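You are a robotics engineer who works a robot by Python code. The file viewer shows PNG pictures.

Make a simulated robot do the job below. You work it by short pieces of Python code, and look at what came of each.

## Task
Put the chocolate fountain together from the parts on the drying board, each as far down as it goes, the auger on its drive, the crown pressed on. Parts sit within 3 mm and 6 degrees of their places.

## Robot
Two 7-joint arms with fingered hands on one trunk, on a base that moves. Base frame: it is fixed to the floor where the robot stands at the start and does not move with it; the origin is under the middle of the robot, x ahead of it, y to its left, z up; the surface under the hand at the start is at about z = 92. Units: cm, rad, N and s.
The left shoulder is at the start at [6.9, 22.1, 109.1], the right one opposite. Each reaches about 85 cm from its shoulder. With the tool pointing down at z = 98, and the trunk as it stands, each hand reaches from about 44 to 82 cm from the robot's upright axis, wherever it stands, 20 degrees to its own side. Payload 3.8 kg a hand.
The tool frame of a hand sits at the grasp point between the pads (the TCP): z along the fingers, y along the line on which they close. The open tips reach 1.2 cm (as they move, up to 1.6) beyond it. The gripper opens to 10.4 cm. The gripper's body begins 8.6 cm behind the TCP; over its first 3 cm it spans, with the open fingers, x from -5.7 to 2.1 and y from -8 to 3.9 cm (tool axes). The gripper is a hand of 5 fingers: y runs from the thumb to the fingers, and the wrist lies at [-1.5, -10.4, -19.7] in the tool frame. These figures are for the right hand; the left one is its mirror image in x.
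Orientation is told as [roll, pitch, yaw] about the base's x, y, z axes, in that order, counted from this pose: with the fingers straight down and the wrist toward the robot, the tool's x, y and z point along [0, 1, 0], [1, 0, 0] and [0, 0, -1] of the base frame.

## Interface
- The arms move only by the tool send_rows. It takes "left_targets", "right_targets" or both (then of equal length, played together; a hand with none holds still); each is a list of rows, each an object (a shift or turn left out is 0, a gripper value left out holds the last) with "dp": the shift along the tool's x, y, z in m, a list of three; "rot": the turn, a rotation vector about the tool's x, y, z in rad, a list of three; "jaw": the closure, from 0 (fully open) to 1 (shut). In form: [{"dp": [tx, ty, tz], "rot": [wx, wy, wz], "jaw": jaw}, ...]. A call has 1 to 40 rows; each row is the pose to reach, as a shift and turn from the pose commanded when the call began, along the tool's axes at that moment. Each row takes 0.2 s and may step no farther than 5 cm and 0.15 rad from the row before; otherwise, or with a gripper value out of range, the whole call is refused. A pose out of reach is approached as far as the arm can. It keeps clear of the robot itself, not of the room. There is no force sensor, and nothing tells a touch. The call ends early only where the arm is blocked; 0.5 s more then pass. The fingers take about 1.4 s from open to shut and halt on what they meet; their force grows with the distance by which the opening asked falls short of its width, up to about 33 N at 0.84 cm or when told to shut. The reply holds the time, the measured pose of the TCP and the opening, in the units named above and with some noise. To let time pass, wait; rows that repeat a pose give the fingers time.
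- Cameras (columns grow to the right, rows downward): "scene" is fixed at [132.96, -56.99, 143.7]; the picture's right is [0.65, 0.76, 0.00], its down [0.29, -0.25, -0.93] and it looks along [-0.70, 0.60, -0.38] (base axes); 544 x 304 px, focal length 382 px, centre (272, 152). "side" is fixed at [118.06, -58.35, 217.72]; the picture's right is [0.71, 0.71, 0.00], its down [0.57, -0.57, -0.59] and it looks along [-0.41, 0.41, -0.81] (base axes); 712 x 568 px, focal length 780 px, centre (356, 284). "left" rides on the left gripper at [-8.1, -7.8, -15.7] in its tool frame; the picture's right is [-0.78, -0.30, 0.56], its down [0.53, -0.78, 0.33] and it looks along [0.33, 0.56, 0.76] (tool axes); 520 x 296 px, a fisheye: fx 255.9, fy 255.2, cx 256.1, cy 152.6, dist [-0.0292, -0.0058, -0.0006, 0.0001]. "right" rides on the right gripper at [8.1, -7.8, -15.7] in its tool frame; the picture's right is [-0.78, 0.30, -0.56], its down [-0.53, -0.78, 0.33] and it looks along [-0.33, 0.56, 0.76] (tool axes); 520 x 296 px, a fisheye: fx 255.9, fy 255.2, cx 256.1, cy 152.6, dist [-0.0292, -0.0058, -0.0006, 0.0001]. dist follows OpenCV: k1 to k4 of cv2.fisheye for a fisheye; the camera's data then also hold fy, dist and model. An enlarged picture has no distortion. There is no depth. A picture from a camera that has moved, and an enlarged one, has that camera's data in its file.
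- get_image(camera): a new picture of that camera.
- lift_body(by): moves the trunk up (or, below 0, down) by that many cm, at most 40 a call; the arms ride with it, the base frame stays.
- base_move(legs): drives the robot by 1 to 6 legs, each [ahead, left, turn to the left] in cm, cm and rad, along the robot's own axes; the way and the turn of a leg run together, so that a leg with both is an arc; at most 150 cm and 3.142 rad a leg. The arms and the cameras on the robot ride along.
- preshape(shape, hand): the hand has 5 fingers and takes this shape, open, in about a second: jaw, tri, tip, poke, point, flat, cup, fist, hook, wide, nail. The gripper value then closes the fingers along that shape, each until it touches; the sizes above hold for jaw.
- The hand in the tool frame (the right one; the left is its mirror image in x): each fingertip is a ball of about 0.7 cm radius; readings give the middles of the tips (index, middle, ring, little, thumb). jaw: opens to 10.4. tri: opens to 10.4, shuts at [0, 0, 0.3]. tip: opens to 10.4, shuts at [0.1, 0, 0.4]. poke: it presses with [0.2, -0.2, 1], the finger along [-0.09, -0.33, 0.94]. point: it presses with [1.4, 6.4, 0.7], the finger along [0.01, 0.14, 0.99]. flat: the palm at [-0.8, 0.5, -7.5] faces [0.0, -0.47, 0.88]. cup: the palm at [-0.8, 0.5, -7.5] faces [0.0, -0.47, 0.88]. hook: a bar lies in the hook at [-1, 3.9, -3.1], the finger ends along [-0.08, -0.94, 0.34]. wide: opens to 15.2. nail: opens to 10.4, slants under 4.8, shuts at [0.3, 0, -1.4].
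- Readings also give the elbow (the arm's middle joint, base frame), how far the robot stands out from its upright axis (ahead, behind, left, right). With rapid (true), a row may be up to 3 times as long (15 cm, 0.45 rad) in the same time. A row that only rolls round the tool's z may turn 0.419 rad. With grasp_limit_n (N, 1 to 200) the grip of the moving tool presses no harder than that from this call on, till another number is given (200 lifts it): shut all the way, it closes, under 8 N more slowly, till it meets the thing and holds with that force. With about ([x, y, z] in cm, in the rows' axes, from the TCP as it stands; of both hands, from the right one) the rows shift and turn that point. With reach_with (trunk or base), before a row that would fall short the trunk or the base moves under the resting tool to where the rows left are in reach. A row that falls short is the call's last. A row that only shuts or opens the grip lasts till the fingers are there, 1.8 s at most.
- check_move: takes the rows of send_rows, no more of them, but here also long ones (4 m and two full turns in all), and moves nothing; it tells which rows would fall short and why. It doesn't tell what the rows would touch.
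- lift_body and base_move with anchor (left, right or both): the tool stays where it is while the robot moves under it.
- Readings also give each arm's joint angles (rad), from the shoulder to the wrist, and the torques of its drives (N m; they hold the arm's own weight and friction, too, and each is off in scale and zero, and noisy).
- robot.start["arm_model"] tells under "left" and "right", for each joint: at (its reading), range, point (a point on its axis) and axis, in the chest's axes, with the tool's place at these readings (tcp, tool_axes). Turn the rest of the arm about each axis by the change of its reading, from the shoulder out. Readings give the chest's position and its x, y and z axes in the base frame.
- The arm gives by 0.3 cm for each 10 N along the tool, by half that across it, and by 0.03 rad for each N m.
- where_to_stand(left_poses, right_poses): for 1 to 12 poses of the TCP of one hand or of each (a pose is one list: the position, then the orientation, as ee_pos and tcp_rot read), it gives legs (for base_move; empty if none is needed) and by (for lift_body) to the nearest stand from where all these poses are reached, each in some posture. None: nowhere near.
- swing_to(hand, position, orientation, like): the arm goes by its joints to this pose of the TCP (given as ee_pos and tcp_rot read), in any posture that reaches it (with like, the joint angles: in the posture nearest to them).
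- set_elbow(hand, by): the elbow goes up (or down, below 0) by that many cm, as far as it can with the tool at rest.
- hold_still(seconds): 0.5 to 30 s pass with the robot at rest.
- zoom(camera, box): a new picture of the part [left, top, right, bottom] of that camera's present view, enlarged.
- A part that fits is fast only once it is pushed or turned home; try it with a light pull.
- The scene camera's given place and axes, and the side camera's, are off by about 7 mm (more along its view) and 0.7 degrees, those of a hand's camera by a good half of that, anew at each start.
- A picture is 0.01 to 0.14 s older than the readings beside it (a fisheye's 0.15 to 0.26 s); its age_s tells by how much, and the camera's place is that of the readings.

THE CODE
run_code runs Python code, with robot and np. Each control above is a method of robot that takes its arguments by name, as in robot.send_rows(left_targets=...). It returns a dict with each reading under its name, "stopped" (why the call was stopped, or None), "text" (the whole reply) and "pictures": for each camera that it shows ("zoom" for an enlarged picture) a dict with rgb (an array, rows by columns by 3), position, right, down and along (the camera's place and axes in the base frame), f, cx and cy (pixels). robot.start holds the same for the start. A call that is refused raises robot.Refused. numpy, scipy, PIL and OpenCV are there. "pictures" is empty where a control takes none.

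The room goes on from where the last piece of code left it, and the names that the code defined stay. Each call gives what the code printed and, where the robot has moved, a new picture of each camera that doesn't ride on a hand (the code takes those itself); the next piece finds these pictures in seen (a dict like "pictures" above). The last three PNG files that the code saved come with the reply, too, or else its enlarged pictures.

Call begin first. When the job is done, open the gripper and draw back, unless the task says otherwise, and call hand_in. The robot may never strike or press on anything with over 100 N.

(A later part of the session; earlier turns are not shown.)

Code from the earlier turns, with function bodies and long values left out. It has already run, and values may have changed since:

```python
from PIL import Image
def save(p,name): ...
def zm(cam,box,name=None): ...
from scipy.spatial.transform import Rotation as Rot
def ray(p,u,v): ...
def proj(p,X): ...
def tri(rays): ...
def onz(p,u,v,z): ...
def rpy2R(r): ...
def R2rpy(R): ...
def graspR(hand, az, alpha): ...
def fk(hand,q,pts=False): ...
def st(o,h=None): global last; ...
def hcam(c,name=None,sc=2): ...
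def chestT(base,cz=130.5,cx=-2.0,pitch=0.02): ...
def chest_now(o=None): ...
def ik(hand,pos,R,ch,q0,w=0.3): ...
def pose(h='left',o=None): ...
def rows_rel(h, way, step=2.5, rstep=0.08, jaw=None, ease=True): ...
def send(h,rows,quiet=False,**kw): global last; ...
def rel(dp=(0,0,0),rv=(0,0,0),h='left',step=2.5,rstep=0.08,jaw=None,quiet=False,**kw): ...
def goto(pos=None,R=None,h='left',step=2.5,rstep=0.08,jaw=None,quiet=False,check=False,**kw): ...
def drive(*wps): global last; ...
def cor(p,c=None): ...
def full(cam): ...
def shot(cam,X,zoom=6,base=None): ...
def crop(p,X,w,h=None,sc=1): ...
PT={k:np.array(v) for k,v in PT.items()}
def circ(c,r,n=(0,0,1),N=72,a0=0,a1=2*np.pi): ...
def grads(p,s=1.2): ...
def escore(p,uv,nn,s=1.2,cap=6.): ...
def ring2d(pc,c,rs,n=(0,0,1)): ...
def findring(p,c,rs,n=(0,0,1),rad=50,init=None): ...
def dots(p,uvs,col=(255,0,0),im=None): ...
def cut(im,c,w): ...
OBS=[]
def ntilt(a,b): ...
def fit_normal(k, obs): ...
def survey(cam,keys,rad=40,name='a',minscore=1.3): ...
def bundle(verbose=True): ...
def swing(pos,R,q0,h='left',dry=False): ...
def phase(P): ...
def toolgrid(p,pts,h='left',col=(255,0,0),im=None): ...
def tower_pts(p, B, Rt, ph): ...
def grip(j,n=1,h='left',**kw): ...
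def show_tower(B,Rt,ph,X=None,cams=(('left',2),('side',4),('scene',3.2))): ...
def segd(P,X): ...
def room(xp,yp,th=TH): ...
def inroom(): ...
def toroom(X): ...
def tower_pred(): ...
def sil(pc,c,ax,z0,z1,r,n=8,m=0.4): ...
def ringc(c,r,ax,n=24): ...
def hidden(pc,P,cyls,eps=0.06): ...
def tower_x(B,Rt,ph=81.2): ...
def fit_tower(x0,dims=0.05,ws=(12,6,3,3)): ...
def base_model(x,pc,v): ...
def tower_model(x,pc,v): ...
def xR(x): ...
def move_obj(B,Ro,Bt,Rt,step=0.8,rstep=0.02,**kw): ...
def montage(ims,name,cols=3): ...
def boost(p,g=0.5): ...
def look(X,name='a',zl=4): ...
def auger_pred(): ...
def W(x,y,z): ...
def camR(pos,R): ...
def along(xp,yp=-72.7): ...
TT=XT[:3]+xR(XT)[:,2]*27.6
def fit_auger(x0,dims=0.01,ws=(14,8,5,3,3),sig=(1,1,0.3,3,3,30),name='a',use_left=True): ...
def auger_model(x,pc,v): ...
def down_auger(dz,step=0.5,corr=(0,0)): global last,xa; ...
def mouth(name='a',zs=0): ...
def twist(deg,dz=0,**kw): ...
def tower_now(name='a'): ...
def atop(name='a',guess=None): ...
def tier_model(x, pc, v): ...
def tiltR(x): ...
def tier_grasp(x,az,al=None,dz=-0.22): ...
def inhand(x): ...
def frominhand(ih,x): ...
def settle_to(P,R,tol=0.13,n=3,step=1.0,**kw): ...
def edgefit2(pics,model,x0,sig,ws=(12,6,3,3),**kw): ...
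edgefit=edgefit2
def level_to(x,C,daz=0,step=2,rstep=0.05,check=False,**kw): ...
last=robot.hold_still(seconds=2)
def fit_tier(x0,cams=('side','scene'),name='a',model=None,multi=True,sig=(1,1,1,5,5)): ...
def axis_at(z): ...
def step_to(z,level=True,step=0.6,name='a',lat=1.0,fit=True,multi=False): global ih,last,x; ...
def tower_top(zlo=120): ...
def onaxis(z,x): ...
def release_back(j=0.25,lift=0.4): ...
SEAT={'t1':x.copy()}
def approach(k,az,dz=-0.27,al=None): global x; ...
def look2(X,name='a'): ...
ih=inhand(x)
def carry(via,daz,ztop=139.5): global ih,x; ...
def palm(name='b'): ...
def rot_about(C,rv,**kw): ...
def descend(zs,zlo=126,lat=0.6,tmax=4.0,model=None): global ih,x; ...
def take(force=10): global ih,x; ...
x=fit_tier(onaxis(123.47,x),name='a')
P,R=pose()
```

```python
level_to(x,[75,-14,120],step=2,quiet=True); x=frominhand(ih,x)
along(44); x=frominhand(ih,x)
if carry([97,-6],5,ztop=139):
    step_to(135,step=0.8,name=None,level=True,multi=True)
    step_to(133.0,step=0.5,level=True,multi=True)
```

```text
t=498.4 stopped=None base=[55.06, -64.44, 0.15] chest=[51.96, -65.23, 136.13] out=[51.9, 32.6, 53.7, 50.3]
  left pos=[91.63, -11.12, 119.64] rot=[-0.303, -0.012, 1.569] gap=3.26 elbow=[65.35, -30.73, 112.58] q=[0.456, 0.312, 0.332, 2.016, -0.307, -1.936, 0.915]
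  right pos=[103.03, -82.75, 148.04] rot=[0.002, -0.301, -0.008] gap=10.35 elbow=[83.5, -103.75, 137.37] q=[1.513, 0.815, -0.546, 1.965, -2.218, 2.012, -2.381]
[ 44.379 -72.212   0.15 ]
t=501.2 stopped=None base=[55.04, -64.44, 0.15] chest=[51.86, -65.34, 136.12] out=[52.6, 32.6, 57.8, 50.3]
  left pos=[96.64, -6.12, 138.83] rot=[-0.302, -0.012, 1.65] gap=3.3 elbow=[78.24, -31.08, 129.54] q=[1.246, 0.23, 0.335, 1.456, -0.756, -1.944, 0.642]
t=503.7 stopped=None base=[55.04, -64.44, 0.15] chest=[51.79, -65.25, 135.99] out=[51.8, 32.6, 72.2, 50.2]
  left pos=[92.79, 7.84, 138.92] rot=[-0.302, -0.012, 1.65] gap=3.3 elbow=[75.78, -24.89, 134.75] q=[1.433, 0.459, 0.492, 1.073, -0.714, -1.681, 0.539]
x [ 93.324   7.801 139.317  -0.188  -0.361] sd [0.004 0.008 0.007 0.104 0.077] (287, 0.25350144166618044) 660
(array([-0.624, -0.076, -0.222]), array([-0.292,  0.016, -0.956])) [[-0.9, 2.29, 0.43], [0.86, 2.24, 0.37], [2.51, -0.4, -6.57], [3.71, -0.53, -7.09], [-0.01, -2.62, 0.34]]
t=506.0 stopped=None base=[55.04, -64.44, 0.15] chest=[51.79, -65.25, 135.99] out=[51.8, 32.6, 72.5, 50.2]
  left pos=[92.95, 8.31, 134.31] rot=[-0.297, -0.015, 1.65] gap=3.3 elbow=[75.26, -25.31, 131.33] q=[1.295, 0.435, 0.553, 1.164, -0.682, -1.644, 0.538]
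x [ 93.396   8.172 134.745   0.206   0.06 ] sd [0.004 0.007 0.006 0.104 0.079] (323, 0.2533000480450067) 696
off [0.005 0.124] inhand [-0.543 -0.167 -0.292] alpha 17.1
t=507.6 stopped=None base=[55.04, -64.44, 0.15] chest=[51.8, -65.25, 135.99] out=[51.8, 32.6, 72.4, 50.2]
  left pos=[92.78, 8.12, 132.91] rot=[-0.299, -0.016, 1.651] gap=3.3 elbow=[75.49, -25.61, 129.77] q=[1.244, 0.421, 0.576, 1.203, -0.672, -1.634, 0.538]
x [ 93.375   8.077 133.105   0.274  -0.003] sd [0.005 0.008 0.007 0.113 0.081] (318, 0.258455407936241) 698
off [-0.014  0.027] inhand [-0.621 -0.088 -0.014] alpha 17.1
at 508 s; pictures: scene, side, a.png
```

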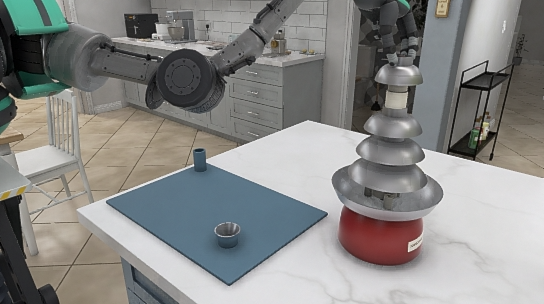

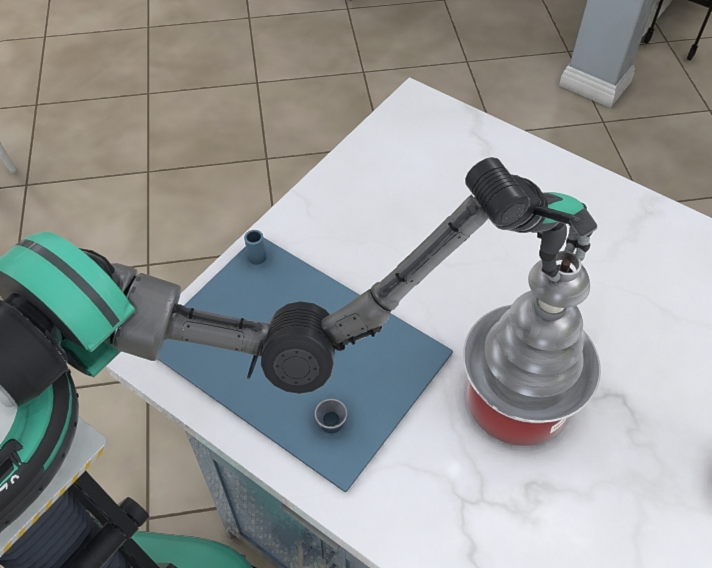

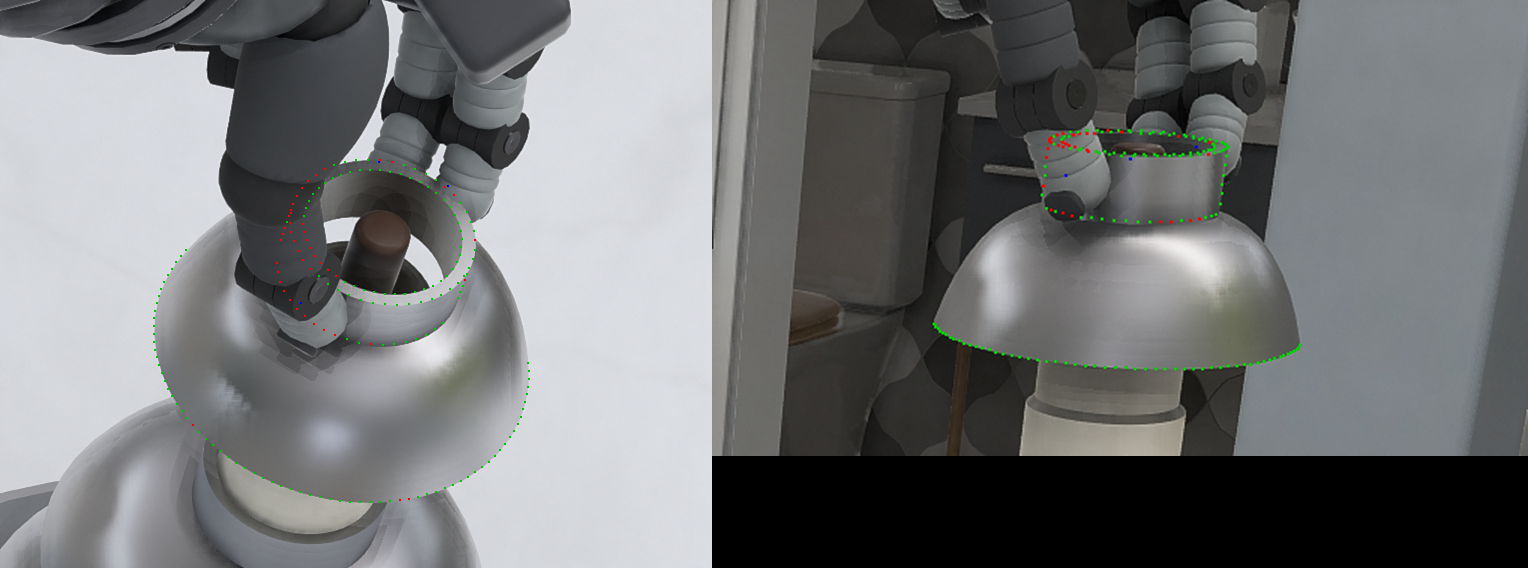

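```python
TT0=TT.copy()
ok=descend([132.2,131.2,129.9,128.8],zlo=None,lat=0.6)
if ok:
    descend([128.25],zlo=None,lat=0)
    if abs(x[2]-128.49)<0.15:
        release_back(j=0.4,lift=0.2)
        x=fit_tier(onaxis(128.48,x),name='a'); SEAT['t4']=x.copy(); tower_top(128.8)
```

```text
x [ 93.325   8.123 132.165   0.312  -0.621] sd [0.005 0.008 0.007 0.117 0.085] (311, 0.2636183216989321) 691
  hand [ 92.87   8.19 131.72] off [-0.047  0.071] gap 3.3
x [ 93.369   8.07  131.332   0.269  -0.166] sd [0.005 0.008 0.007 0.114 0.084] (313, 0.28789737101158563) 666
  hand [ 92.89   8.19 131.05] off [-0.014  0.016] gap 3.3
x [ 93.369   8.028 129.715   0.872  -1.872] sd [0.006 0.01  0.008 0.133 0.094] (292, 0.29029646442265744) 582
  hand [ 92.89   8.17 129.38] off [ 0.033 -0.014] gap 3.37
x [ 93.315   7.964 128.813   0.409  -2.356] sd [0.005 0.009 0.009 0.127 0.089] (295, 0.2798472951088856) 579
  hand [ 92.8    7.99 128.4 ] off [-0.009 -0.092] gap 3.37
x [ 93.31    7.928 128.501   0.583  -1.094] sd [0.005 0.01  0.009 0.133 0.086] (293, 0.2699267291592397) 573
  hand [ 92.84   7.93 128.22] off [-0.046 -0.125] gap 3.36
STOP
gap 6.32 [[-0.87, 3.92, 0.41], [0.91, 3.75, 0.43], [2.46, -0.67, -5.65], [3.75, -0.88, -6.36], [0.08, -3.88, 0.32]] None
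t=522.8 stopped=None base=[55.04, -64.44, 0.15] chest=[51.81, -65.21, 136.06] out=[51.8, 32.6, 73.5, 50.3]
  left pos=[76.97, 5.82, 137.15] rot=[-0.297, -0.017, 1.651] gap=6.32 elbow=[75.65, -26.06, 130.12] q=[1.269, 0.393, 0.775, 1.679, -0.82, -1.847, 0.059]
x [ 93.393   8.076 128.488   0.532  -0.11 ] sd [0.005 0.008 0.008 0.123 0.088] (335, 0.2616992499330073) 688
  tower top shift [ 0.042 -0.033 -0.019] (79, 0.4560310108916292)
at 523 s; pictures: scene, side, a.png
```

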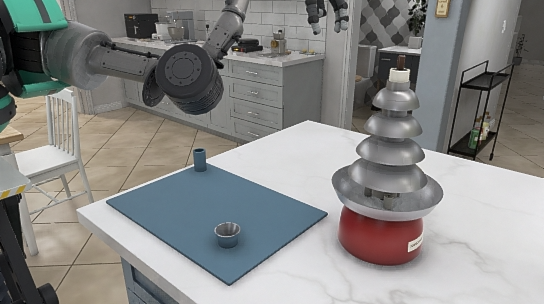

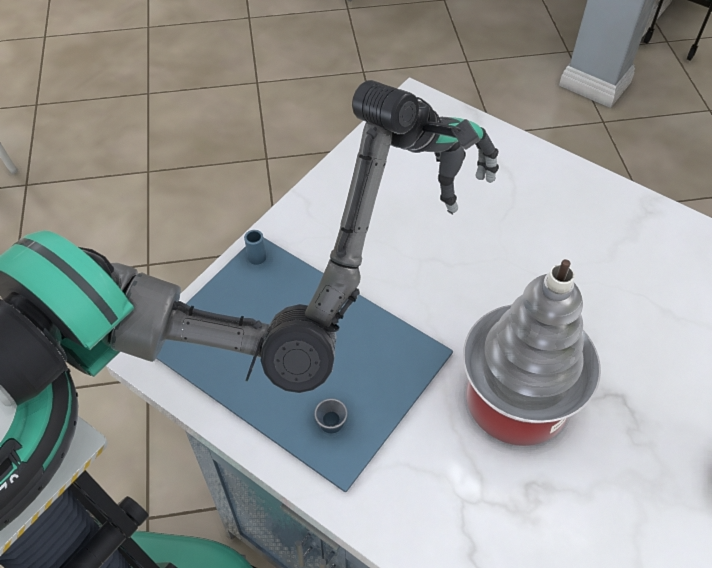

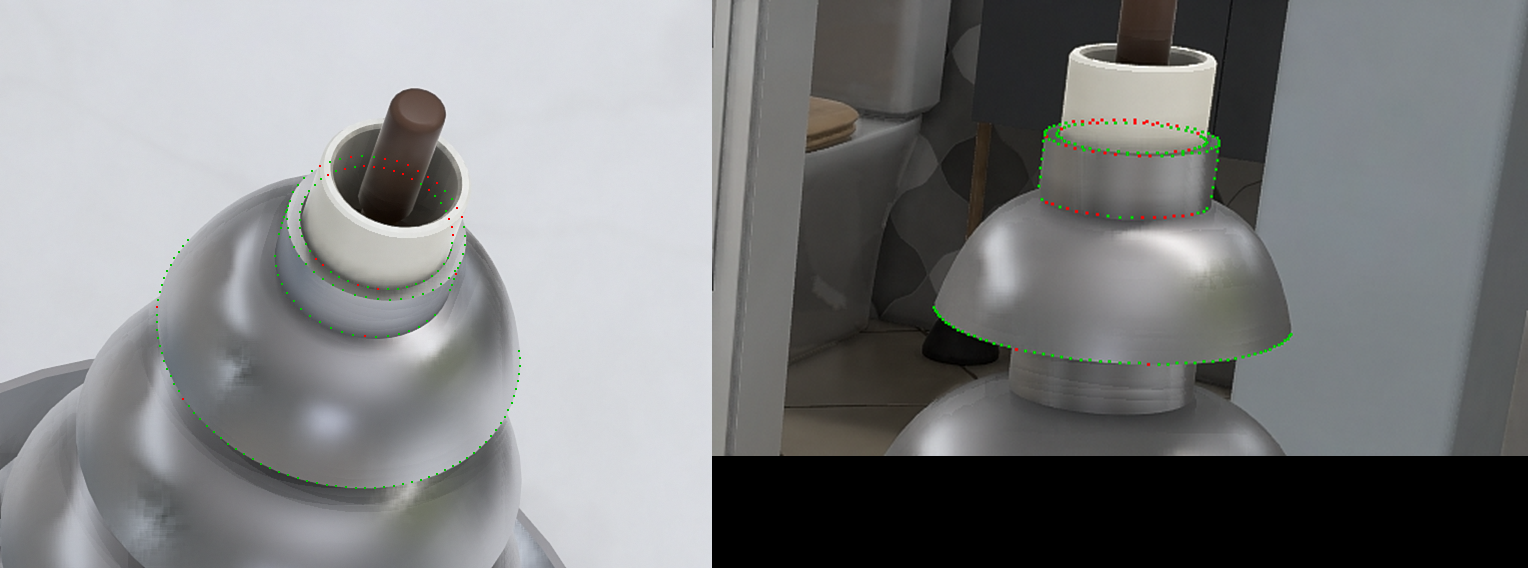

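```python
def crown_model(x,pc,v):
    C=x[:3]; ax=Rot.from_euler('xy',np.radians(x[3:5])).as_matrix()[:,2]; ro,ri,dh,rb,H,rh,hcy=x[5:12]
    cd=pc['position']-C; el=np.arcsin(cd@ax/np.linalg.norm(cd)); cd=cd-ax*(cd@ax); cd/=np.linalg.norm(cd)
    Ps=[];Ts=[];vs=[]
    def add(a_,t_,v_=None): Ps.append(a_);Ts.append(t_);vs.append(np.ones(len(a_),bool) if v_ is None else v_)
    a_,t_=ringc(C,ro,ax,72); add(a_,t_,None if el>0.05 else (a_-C)@cd>0)
    a_,t_=ringc(C,ri,ax,72); add(a_,t_,np.full(72,el>0.1))
    a_,t_=ringc(C-ax*dh,rh,ax,40); d=pc['position']-a_; X=a_+d*(dh/(d@ax))[:,None]; add(a_,t_,(np.linalg.norm(X-C,axis=1)<ri-0.1)&(el>0.1))
    a_,t_=sil(pc,C,ax,-H,-H+hcy,rb,8,0.15); add(a_,t_,np.full(16,el<0.7))
    a_,t_=ringc(C-ax*H,rb,ax,60); add(a_,t_,(a_-C)@cd>(0.2 if el<0.7 else 0.9))
    return np.vstack(Ps),np.vstack(Ts),np.concatenate(vs)
pics=[shot('side',PT['cr']-[0,0,1.5]),shot('scene',PT['cr']-[0,0,1.5])]+[o[0] for o in OBS if o[1]=='cr' and o[0]['cam']=='left']
xc,sd,ims,q=edgefit(pics,crown_model,np.r_[PT['cr'],0,0,2.8,2.54,1.8,2.15,3.4,1.43,1.3],[.2,.2,.2,2,2,.05,.05,.3,.2,.3,.2,0],ws=(5,4,3,2))
print(xc,sd,q)
c1=crop(pics[0],PT['cr']-[0,0,1.5],700,600,2);c2_=crop(pics[1],PT['cr']-[0,0,1.5],800,600,4)
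o=[]
for c in (c1,c2_):
    P_,T_,vis=crown_model(xc,cor(c),True); o.append(dots(boost(c,0.7),proj(cor(c),P_[vis])))
montage(o,'a',2)
```

```text
[ 72.992 -18.667  96.369  -0.049   0.063   2.805   2.546   2.204   2.158   3.414   1.446   1.3  ] [0.003 0.003 0.005 0.105 0.099 0.003 0.003 0.014 0.01  0.017 0.006 0.   ] (955, 0.26404526787057625)
at 523 s; pictures: a.png
```

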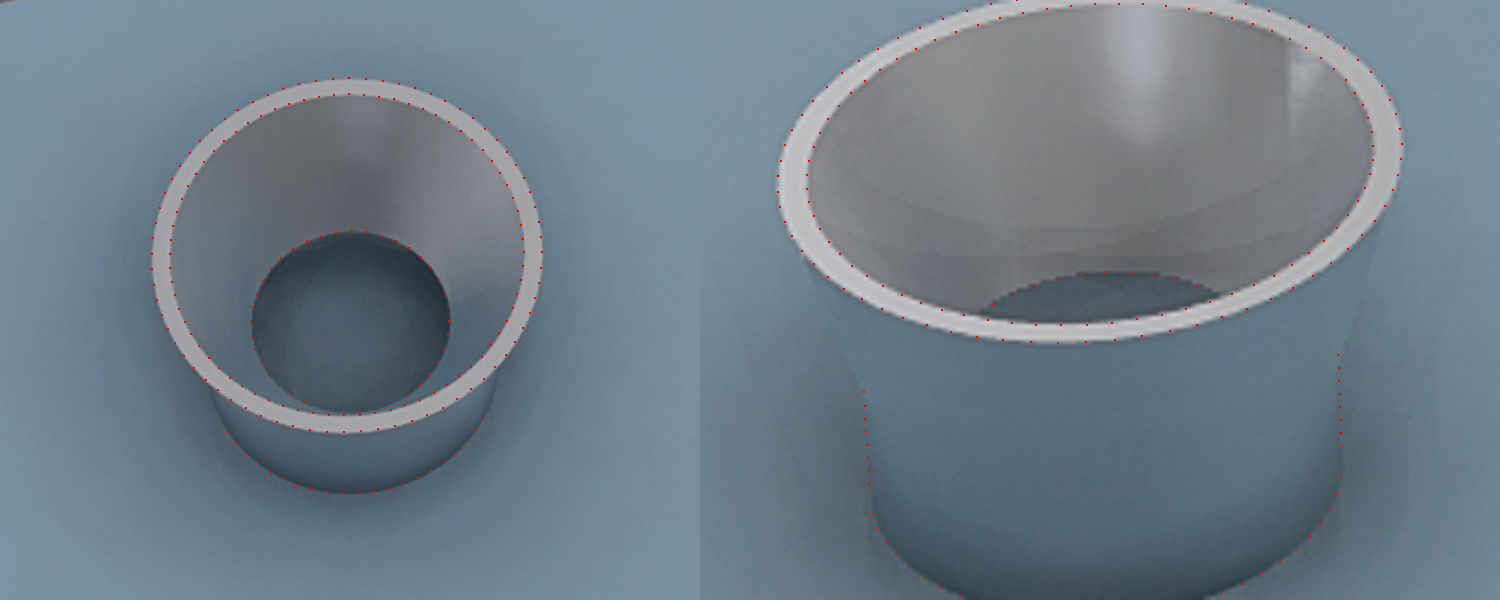

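```python
import inspect
a=robot.get_image(camera='side')['pictures']['side']; b=robot.get_image(camera='scene')['pictures']['scene']
Image.fromarray(a['rgb']).save('a.png'); Image.fromarray(b['rgb']).resize((1088,608),Image.LANCZOS).save('b.png')
```

```text
at 523 s; pictures: a.png, b.png
```

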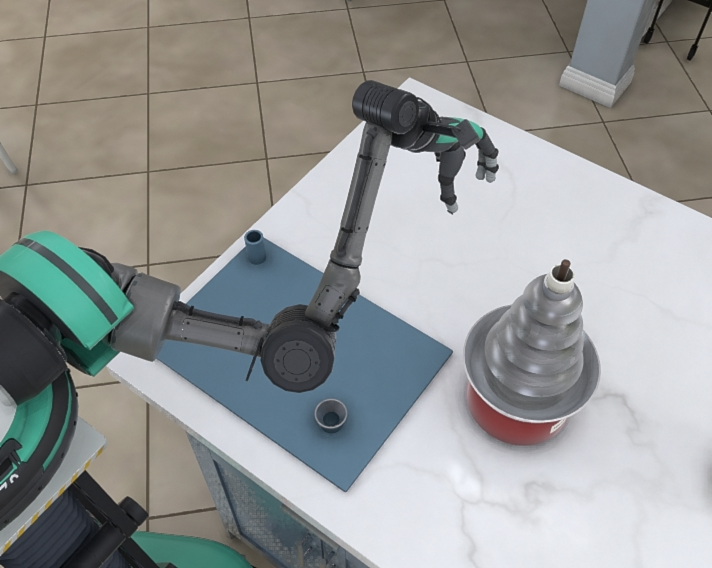

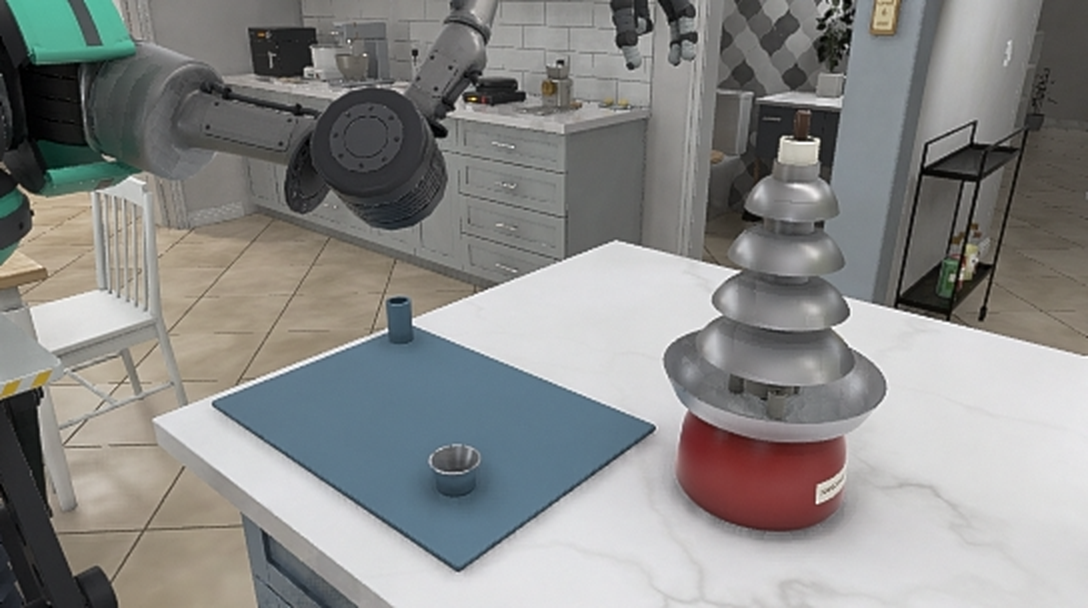

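```python
st(robot.hold_still(seconds=0.5))
R=graspR('left',0,17)
print(goto([75,-10,124],R,check=True))
goto([75,-10,124],R,step=2.2)
p1=shot('side',xc[:3]-[0,0,1.5]); p2=shot('scene',xc[:3]-[0,0,1.5])
montage([boost(crop(p1,xc[:3]-[0,0,1.5],700,600,2),0.7),boost(crop(p2,xc[:3]-[0,0,1.5],700,600,3),0.7)],'a')
```

```text
t=523.3 stopped=None base=[55.04, -64.44, 0.15] chest=[51.8, -65.2, 136.06] out=[51.7, 32.6, 73.6, 50.3]
  left pos=[76.96, 5.84, 137.12] rot=[-0.297, -0.016, 1.651] gap=6.32 elbow=[75.65, -26.06, 130.12] q=[1.267, 0.393, 0.777, 1.679, -0.819, -1.847, 0.059]
  right pos=[102.85, -82.49, 148.05] rot=[0.002, -0.303, -0.008] gap=10.35 elbow=[83.17, -103.33, 137.33] q=[1.513, 0.813, -0.546, 1.965, -2.218, 2.014, -2.381]
every row is in reach
left fingertips at the last pose, as now bent (base frame): [[76.2, -6.1, 123.9], [74.5, -6.2, 123.4], [71.2, -10.7, 128.6], [70.0, -10.9, 128.9], [75.2, -13.9, 123.7]]
t=526.8 stopped=None base=[55.04, -64.44, 0.15] chest=[51.81, -65.21, 136.04] out=[51.8, 32.6, 58.3, 50.3]
  left pos=[75.27, -9.95, 124.28] rot=[-0.301, -0.004, 1.577] gap=6.29 elbow=[73.47, -39.05, 115.73] q=[0.745, -0.056, 0.831, 2.407, -0.723, -1.958, 0.033]
at 527 s; pictures: scene, side, a.png
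```

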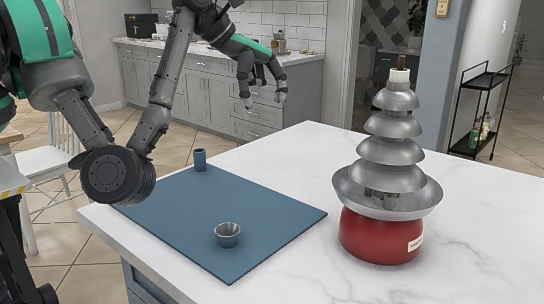

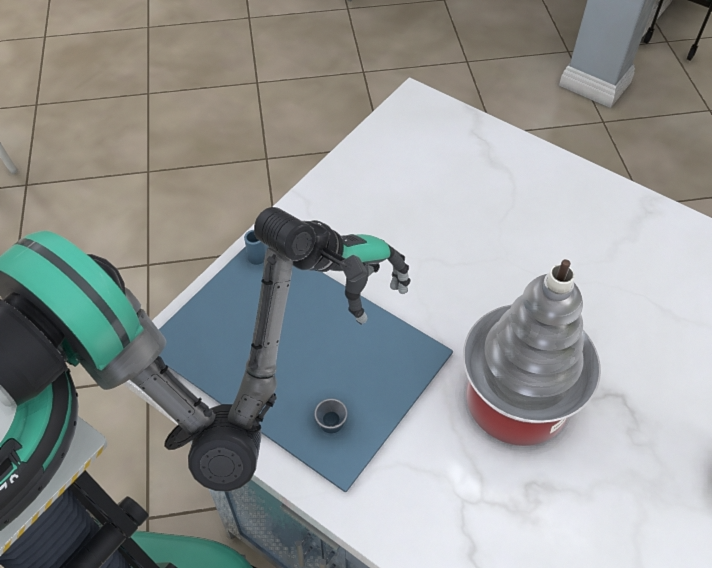

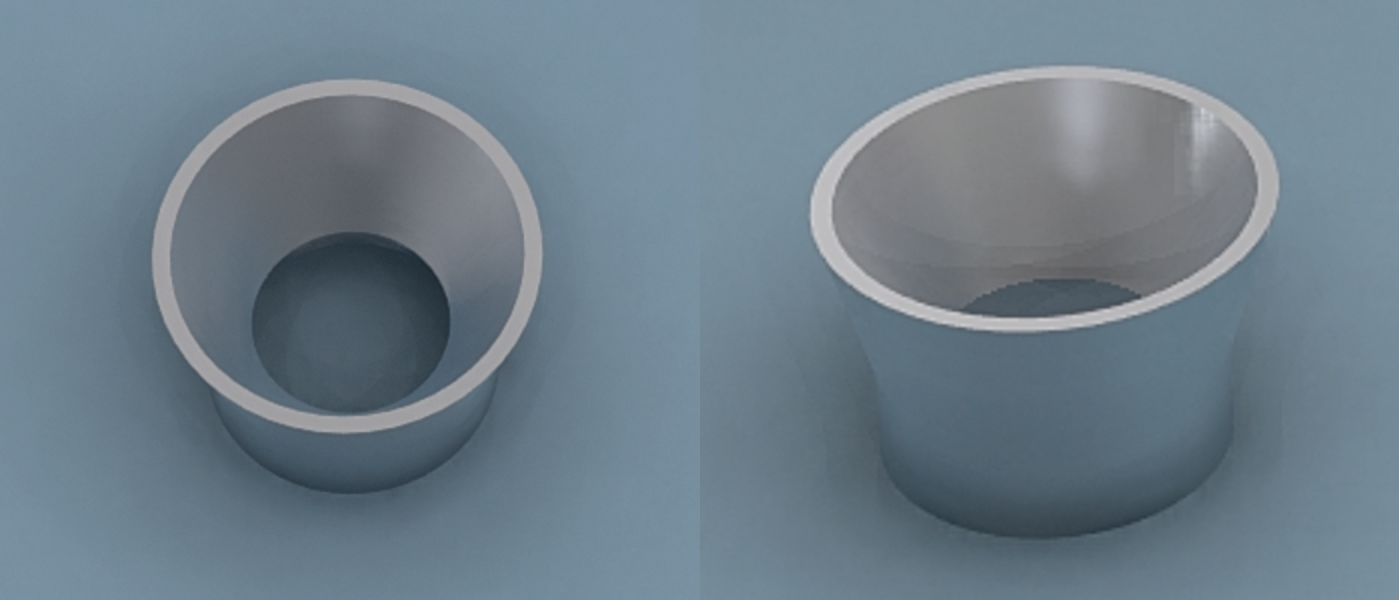

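```python
o=along(25); st(o)
```

```text
t=529.0 stopped=None base=[35.51, -68.67, 0.152] chest=[32.43, -68.87, 135.96] out=[51.6, 37.7, 58.3, 50.3]
  left pos=[55.88, -13.69, 124.21] rot=[-0.302, -0.004, 1.577] gap=6.29 elbow=[54.11, -42.68, 115.79] q=[0.745, -0.056, 0.831, 2.407, -0.723, -1.958, 0.033]
  right pos=[83.38, -86.3, 148.2] rot=[0.002, -0.307, -0.008] gap=10.35 elbow=[63.82, -107.11, 137.25] q=[1.515, 0.813, -0.546, 1.965, -2.218, 2.014, -2.382]
[ 24.41  -73.353   0.152]
t=529.0 stopped=None base=[35.51, -68.67, 0.152] chest=[32.43, -68.87, 135.96] out=[51.6, 37.7, 58.3, 50.3]
  left pos=[55.88, -13.69, 124.21] rot=[-0.302, -0.004, 1.577] gap=6.29 elbow=[54.11, -42.68, 115.79] q=[0.745, -0.056, 0.831, 2.407, -0.723, -1.958, 0.033]
  right pos=[83.38, -86.3, 148.2] rot=[0.002, -0.307, -0.008] gap=10.35 elbow=[63.82, -107.11, 137.25] q=[1.515, 0.813, -0.546, 1.965, -2.218, 2.014, -2.382]
at 529 s; pictures: scene, side
```

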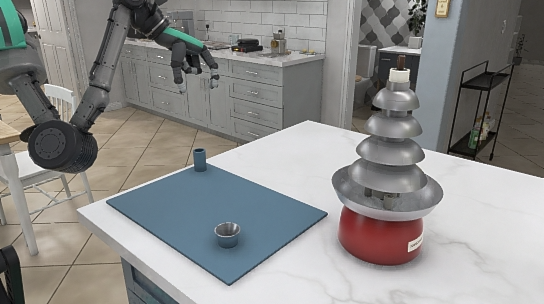

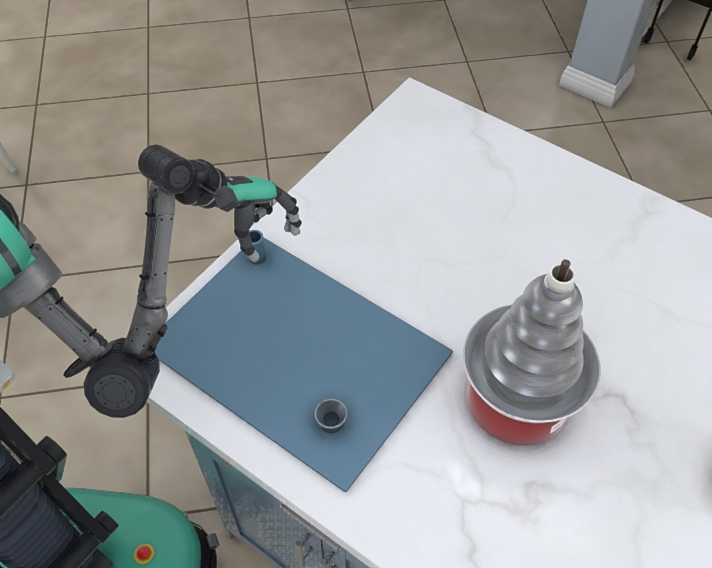

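```python
x=fit_tier(xc,name=None,model=crown_model,multi=False)
P,R=tier_grasp(x,0,14,-0.45); P=P+[-0.28,0,0]
print(P)
t=goto(P+[0,0,12],R,check=True); print(t)
t2=goto(P,R,check=True); print(t2)
if 'short' not in t and 'short' not in t2:
    goto(P+[0,0,12],R,jaw=1-8.2/10.35)
    goto(P+[0,0,3],R,step=1.5)
    look2(x[:3])
```

```text
x [ 73.007 -18.677  96.39   -0.05   -0.005] sd [0.005 0.005 0.008 0.11  0.103] (394, 0.012152691201327812) 961
[ 72.642 -18.678  95.94 ]
every row is in reach
left fingertips at the last pose, as now bent (base frame): [[73.7, -14.7, 107.7], [71.9, -14.8, 107.3], [69.0, -19.3, 112.6], [67.7, -19.5, 113.0], [72.7, -22.5, 107.6]]
every row is in reach
left fingertips at the last pose, as now bent (base frame): [[73.7, -14.7, 95.7], [71.9, -14.8, 95.3], [69.0, -19.3, 100.6], [67.7, -19.5, 101.0], [72.7, -22.5, 95.6]]
t=532.2 stopped=None base=[35.56, -68.66, 0.152] chest=[32.57, -69.06, 135.96] out=[51.8, 37.7, 51.4, 50.3]
  left pos=[72.84, -18.49, 108.06] rot=[-0.246, 0.002, 1.574] gap=8.41 elbow=[41.62, -40.0, 108.81] q=[0.229, 0.147, 0.288, 1.99, -0.405, -1.733, 1.037]
t=534.3 stopped=None base=[35.56, -68.66, 0.152] chest=[32.55, -69.07, 135.94] out=[51.7, 37.7, 51.1, 50.3]
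  left pos=[72.4, -18.82, 98.77] rot=[-0.244, 0.0, 1.57] gap=8.41 elbow=[36.45, -38.98, 107.77] q=[0.052, 0.215, 0.211, 1.871, -0.33, -1.529, 1.253]
at 534 s; pictures: scene, side, a.png
```

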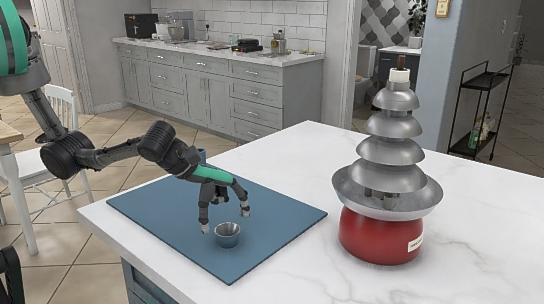

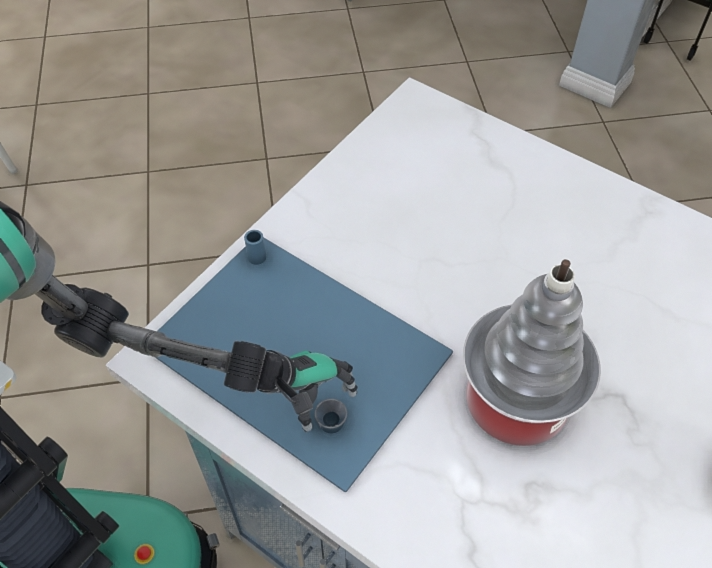

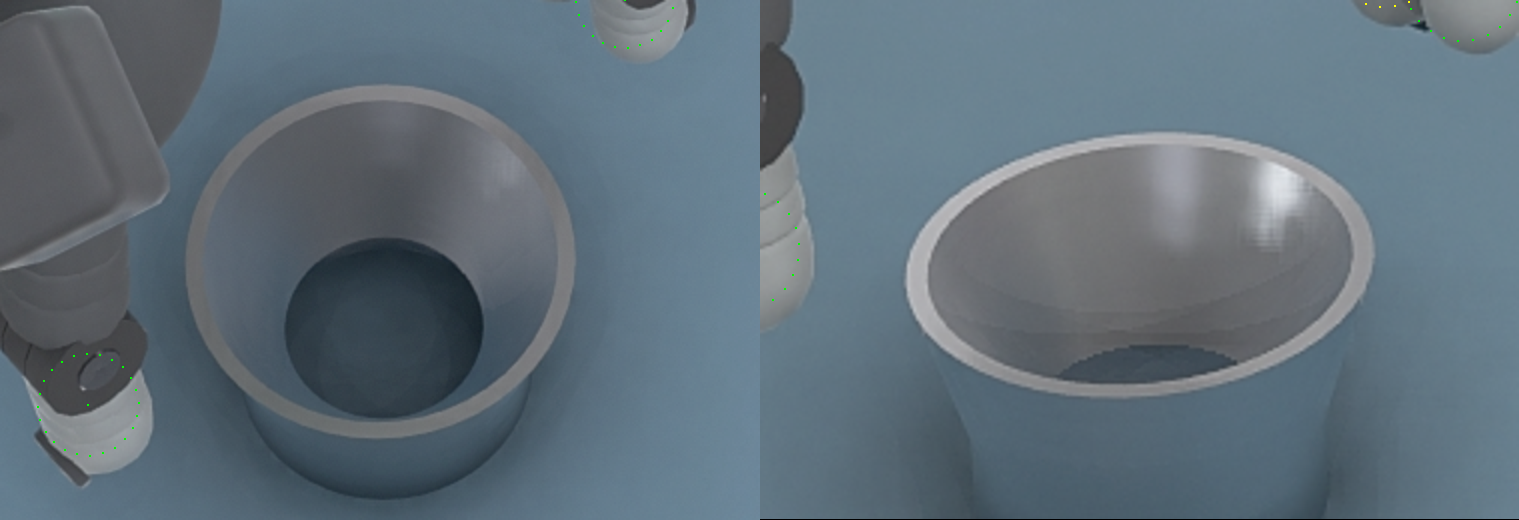

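```python
settle_to(P,R,step=0.7)
grip(1-6.4/10.35); look2(x[:3])
p=shot('left',x[:3],zoom=3); toolgrid(p,last['left_fingertips'],col=(0,255,0)).save('b.png')
```

```text
err [-0.098  0.022 -0.03 ] rot err [-0.05  -0.025  0.046]
t=536.3 stopped=None base=[35.56, -68.66, 0.152] chest=[32.56, -69.06, 135.91] out=[51.7, 37.7, 51.1, 50.3]
  left pos=[72.74, -18.7, 95.97] rot=[-0.244, 0.0, 1.57] gap=8.41 elbow=[35.59, -39.05, 107.72] q=[0.035, 0.216, 0.195, 1.806, -0.333, -1.459, 1.3]
gap 6.53 [[-0.88, 3.9, 0.38], [0.93, 4.04, 0.42], [2.56, -0.76, -5.51], [3.55, -0.89, -6.2], [0.08, -4.0, 0.29]] None
at 538 s; pictures: scene, side, a.png, b.png
```

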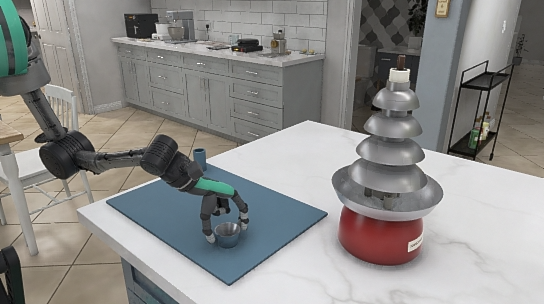

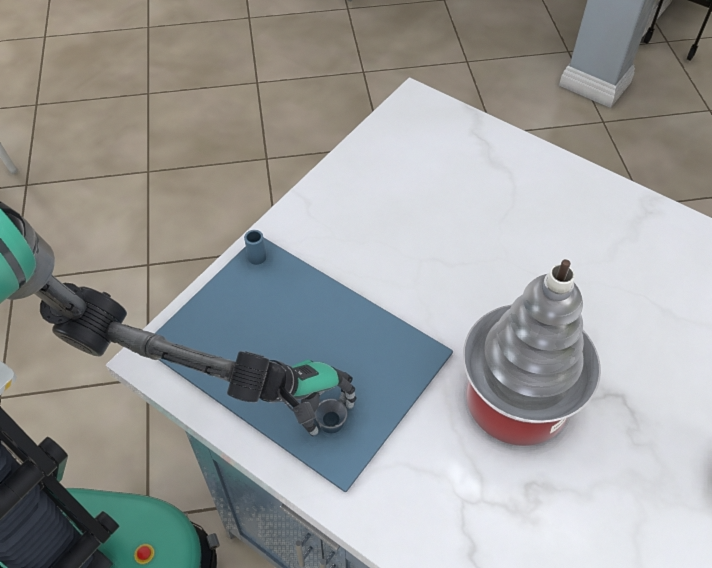

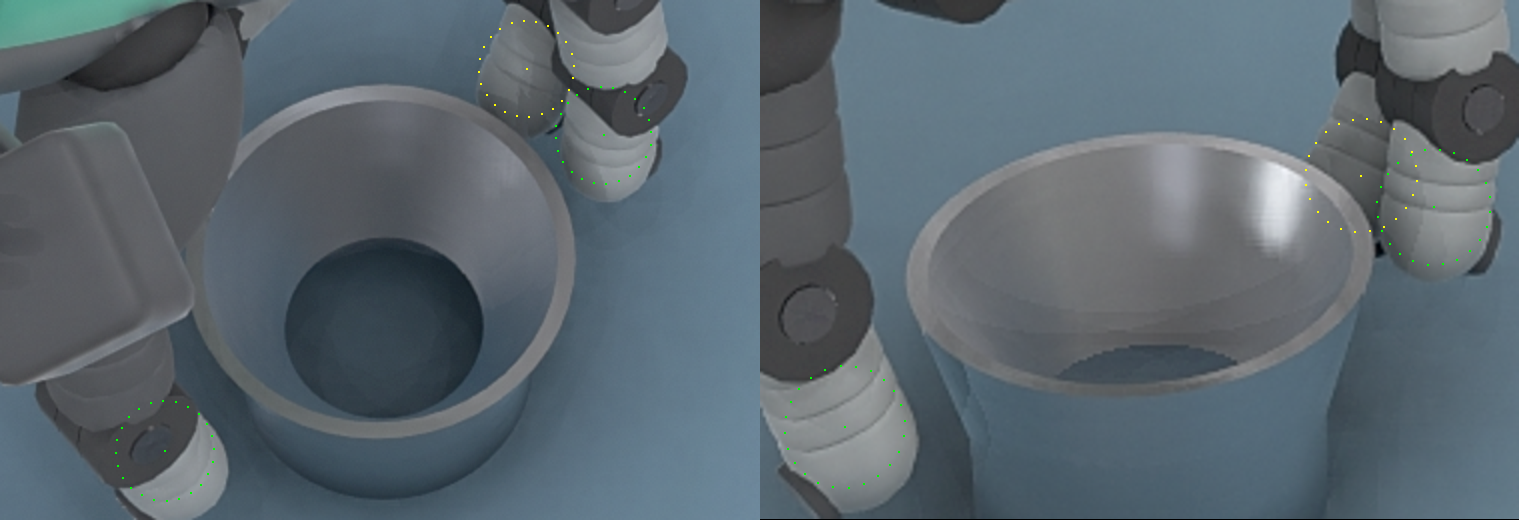

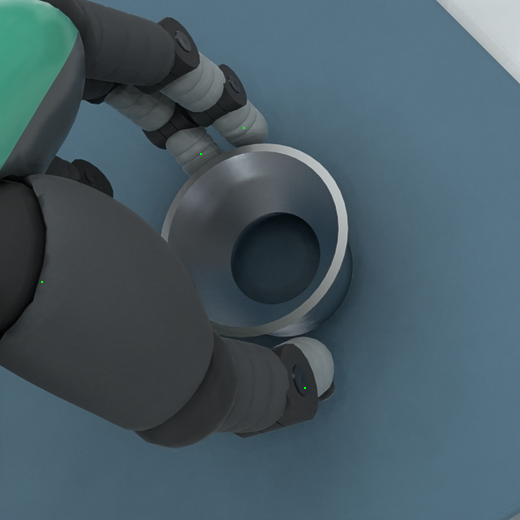

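```python
def fc(x0,name='a',multi=False,cams=('side','scene')): return fit_tier(x0,cams=cams,name=name,model=crown_model,multi=multi)
grip(1.0,grasp_limit_n=5); grip(1.0,4,grasp_limit_n=10)
x=fc(x,None,True); ih=inhand(x)
rel([0,0,2],step=0.4); print(last['left_fingertips'])
x=fc(frominhand(ih,x),'b',True); ih=inhand(x); print(ih)
look2(x[:3])
```

```text
gap 4.56 [[-0.81, 2.92, 0.34], [0.96, 2.82, 0.4], [2.53, -0.75, -5.69], [3.63, -0.76, -6.38], [0.03, -3.3, 0.25]] None
gap 4.27 [[-0.95, 2.79, 0.42], [0.85, 2.68, 0.4], [2.53, -0.6, -6.43], [3.72, -0.6, -7.02], [-0.03, -3.19, 0.17]] None
x [ 73.006 -18.93   96.472  -0.265  -0.259] sd [0.006 0.005 0.009 0.129 0.107] (353, 0.2331033999071569) 651
t=541.8 stopped=None base=[35.56, -68.66, 0.152] chest=[32.57, -69.06, 135.91] out=[51.8, 37.7, 50.1, 50.3]
  left pos=[72.59, -18.78, 97.94] rot=[-0.244, 0.0, 1.57] gap=4.27 elbow=[36.08, -38.8, 107.74] q=[0.049, 0.222, 0.204, 1.852, -0.328, -1.511, 1.272]
[[-0.95, 2.79, 0.42], [0.85, 2.68, 0.4], [2.45, -0.53, -6.52], [3.72, -0.6, -7.02], [-0.03, -3.19, 0.17]]
x [ 72.944 -18.952  98.517  -0.265  -0.251] sd [0.006 0.005 0.009 0.14  0.116] (318, 0.23400848180197453) 561
(array([-0.483, -0.172, -0.474]), array([-0.237,  0.005, -0.971]))
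at 542 s; pictures: scene, side, b.png, a.png
```

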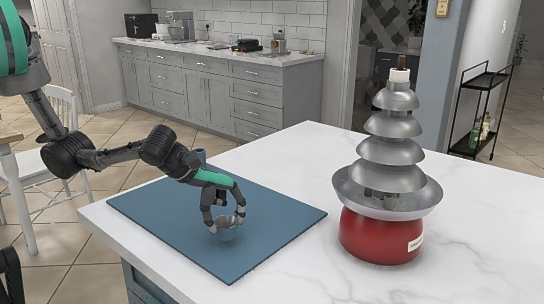

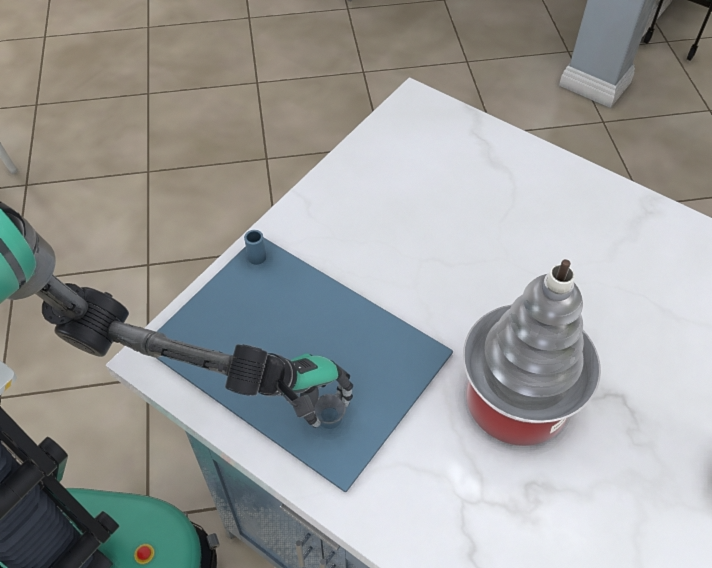

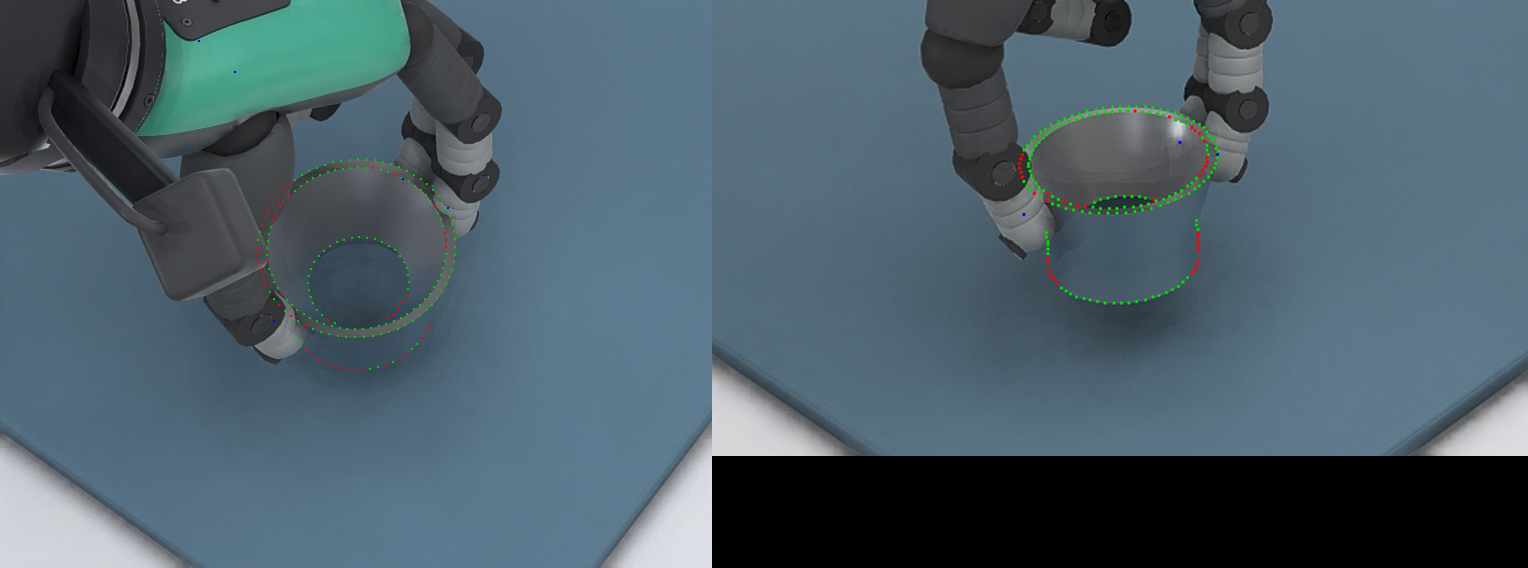

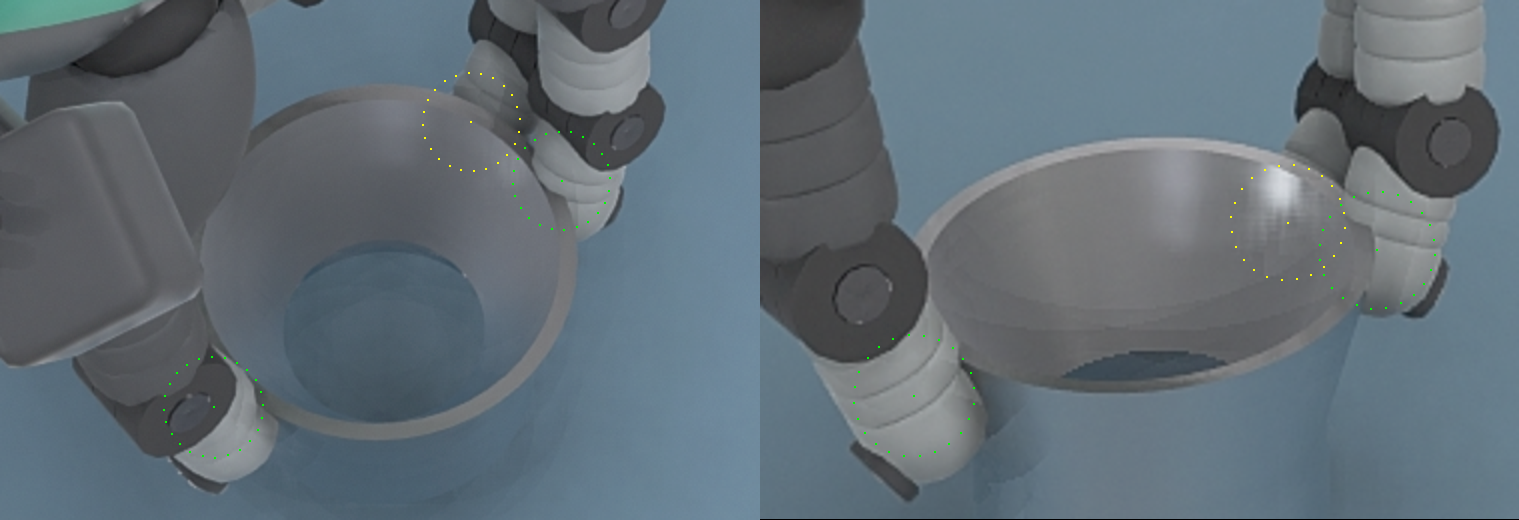

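```python
rel([0,0,6],step=1.5,quiet=True)
print(goto([70,-12,124],None,check=True).split('\n')[0])
goto([70,-12,124],None,step=2.2)
x=fc(frominhand(ih,x),'a',True); print(inhand(x))
# look at where the hand will be after the drive
print(pose()[0]+20*np.array([np.cos(0.15),np.sin(0.15),0]))
```

```text
every row is in reach
t=546.3 stopped=None base=[35.56, -68.66, 0.152] chest=[32.58, -69.07, 135.98] out=[51.8, 37.7, 57.1, 50.3]
  left pos=[69.97, -11.99, 123.8] rot=[-0.243, 0.0, 1.57] gap=4.24 elbow=[49.86, -34.43, 115.32] q=[0.63, 0.286, 0.426, 1.965, -0.436, -2.007, 0.663]
x [ 70.245 -12.142 124.468  -0.365  -0.251] sd [0.006 0.006 0.007 0.12  0.107] (342, 0.28981481865278613) 696
(array([-0.428, -0.152, -0.582]), array([-0.236,  0.006, -0.972]))
[ 89.745  -9.001 123.8  ]
at 546 s; pictures: scene, side, a.png
```

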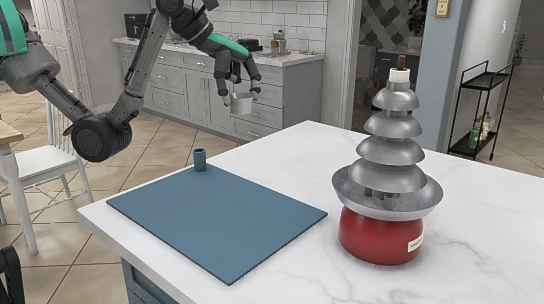

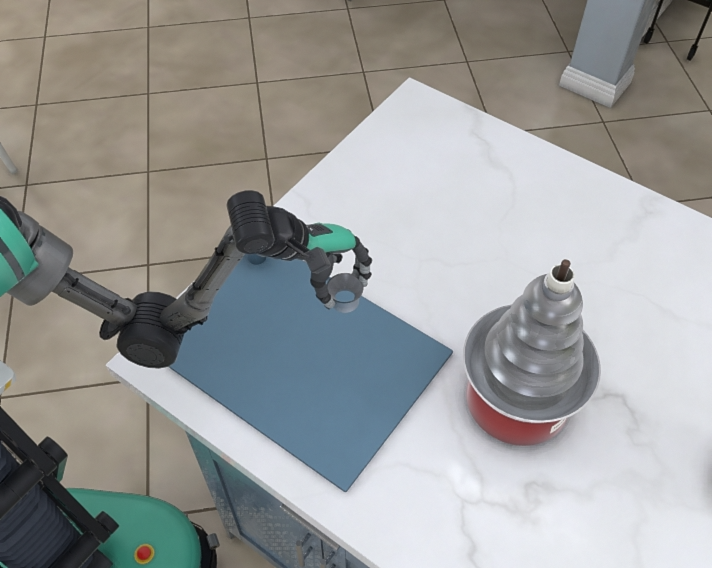

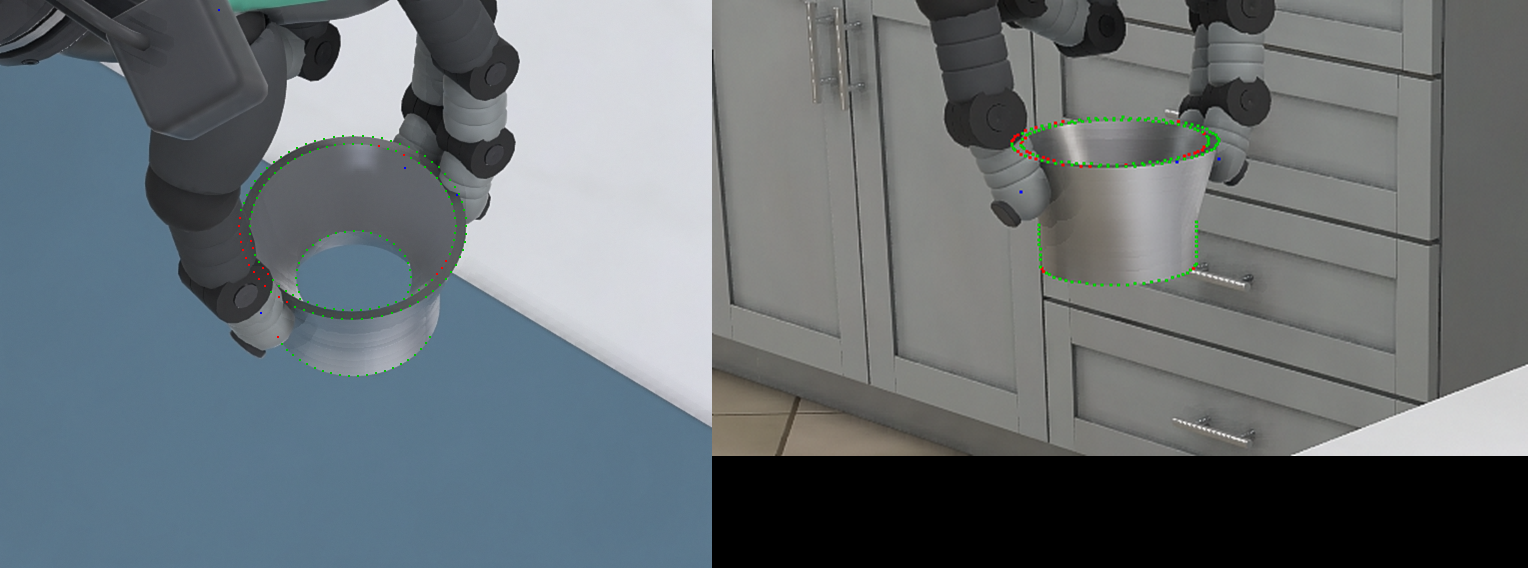

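```python
P0,R0=pose(); ih=inhand(x)
Rv=graspR('left',-12,80)
print(goto([72,-16,126],Rv,check=True))
```

```text
every row is in reach
left fingertips at the last pose, as now bent (base frame): [[68.6, -15.8, 126.2], [68.5, -15.1, 124.5], [67.0, -7.7, 126.0], [66.9, -6.7, 125.1], [62.8, -14.2, 125.7]]
at 546 s; pictures: scene, side
```

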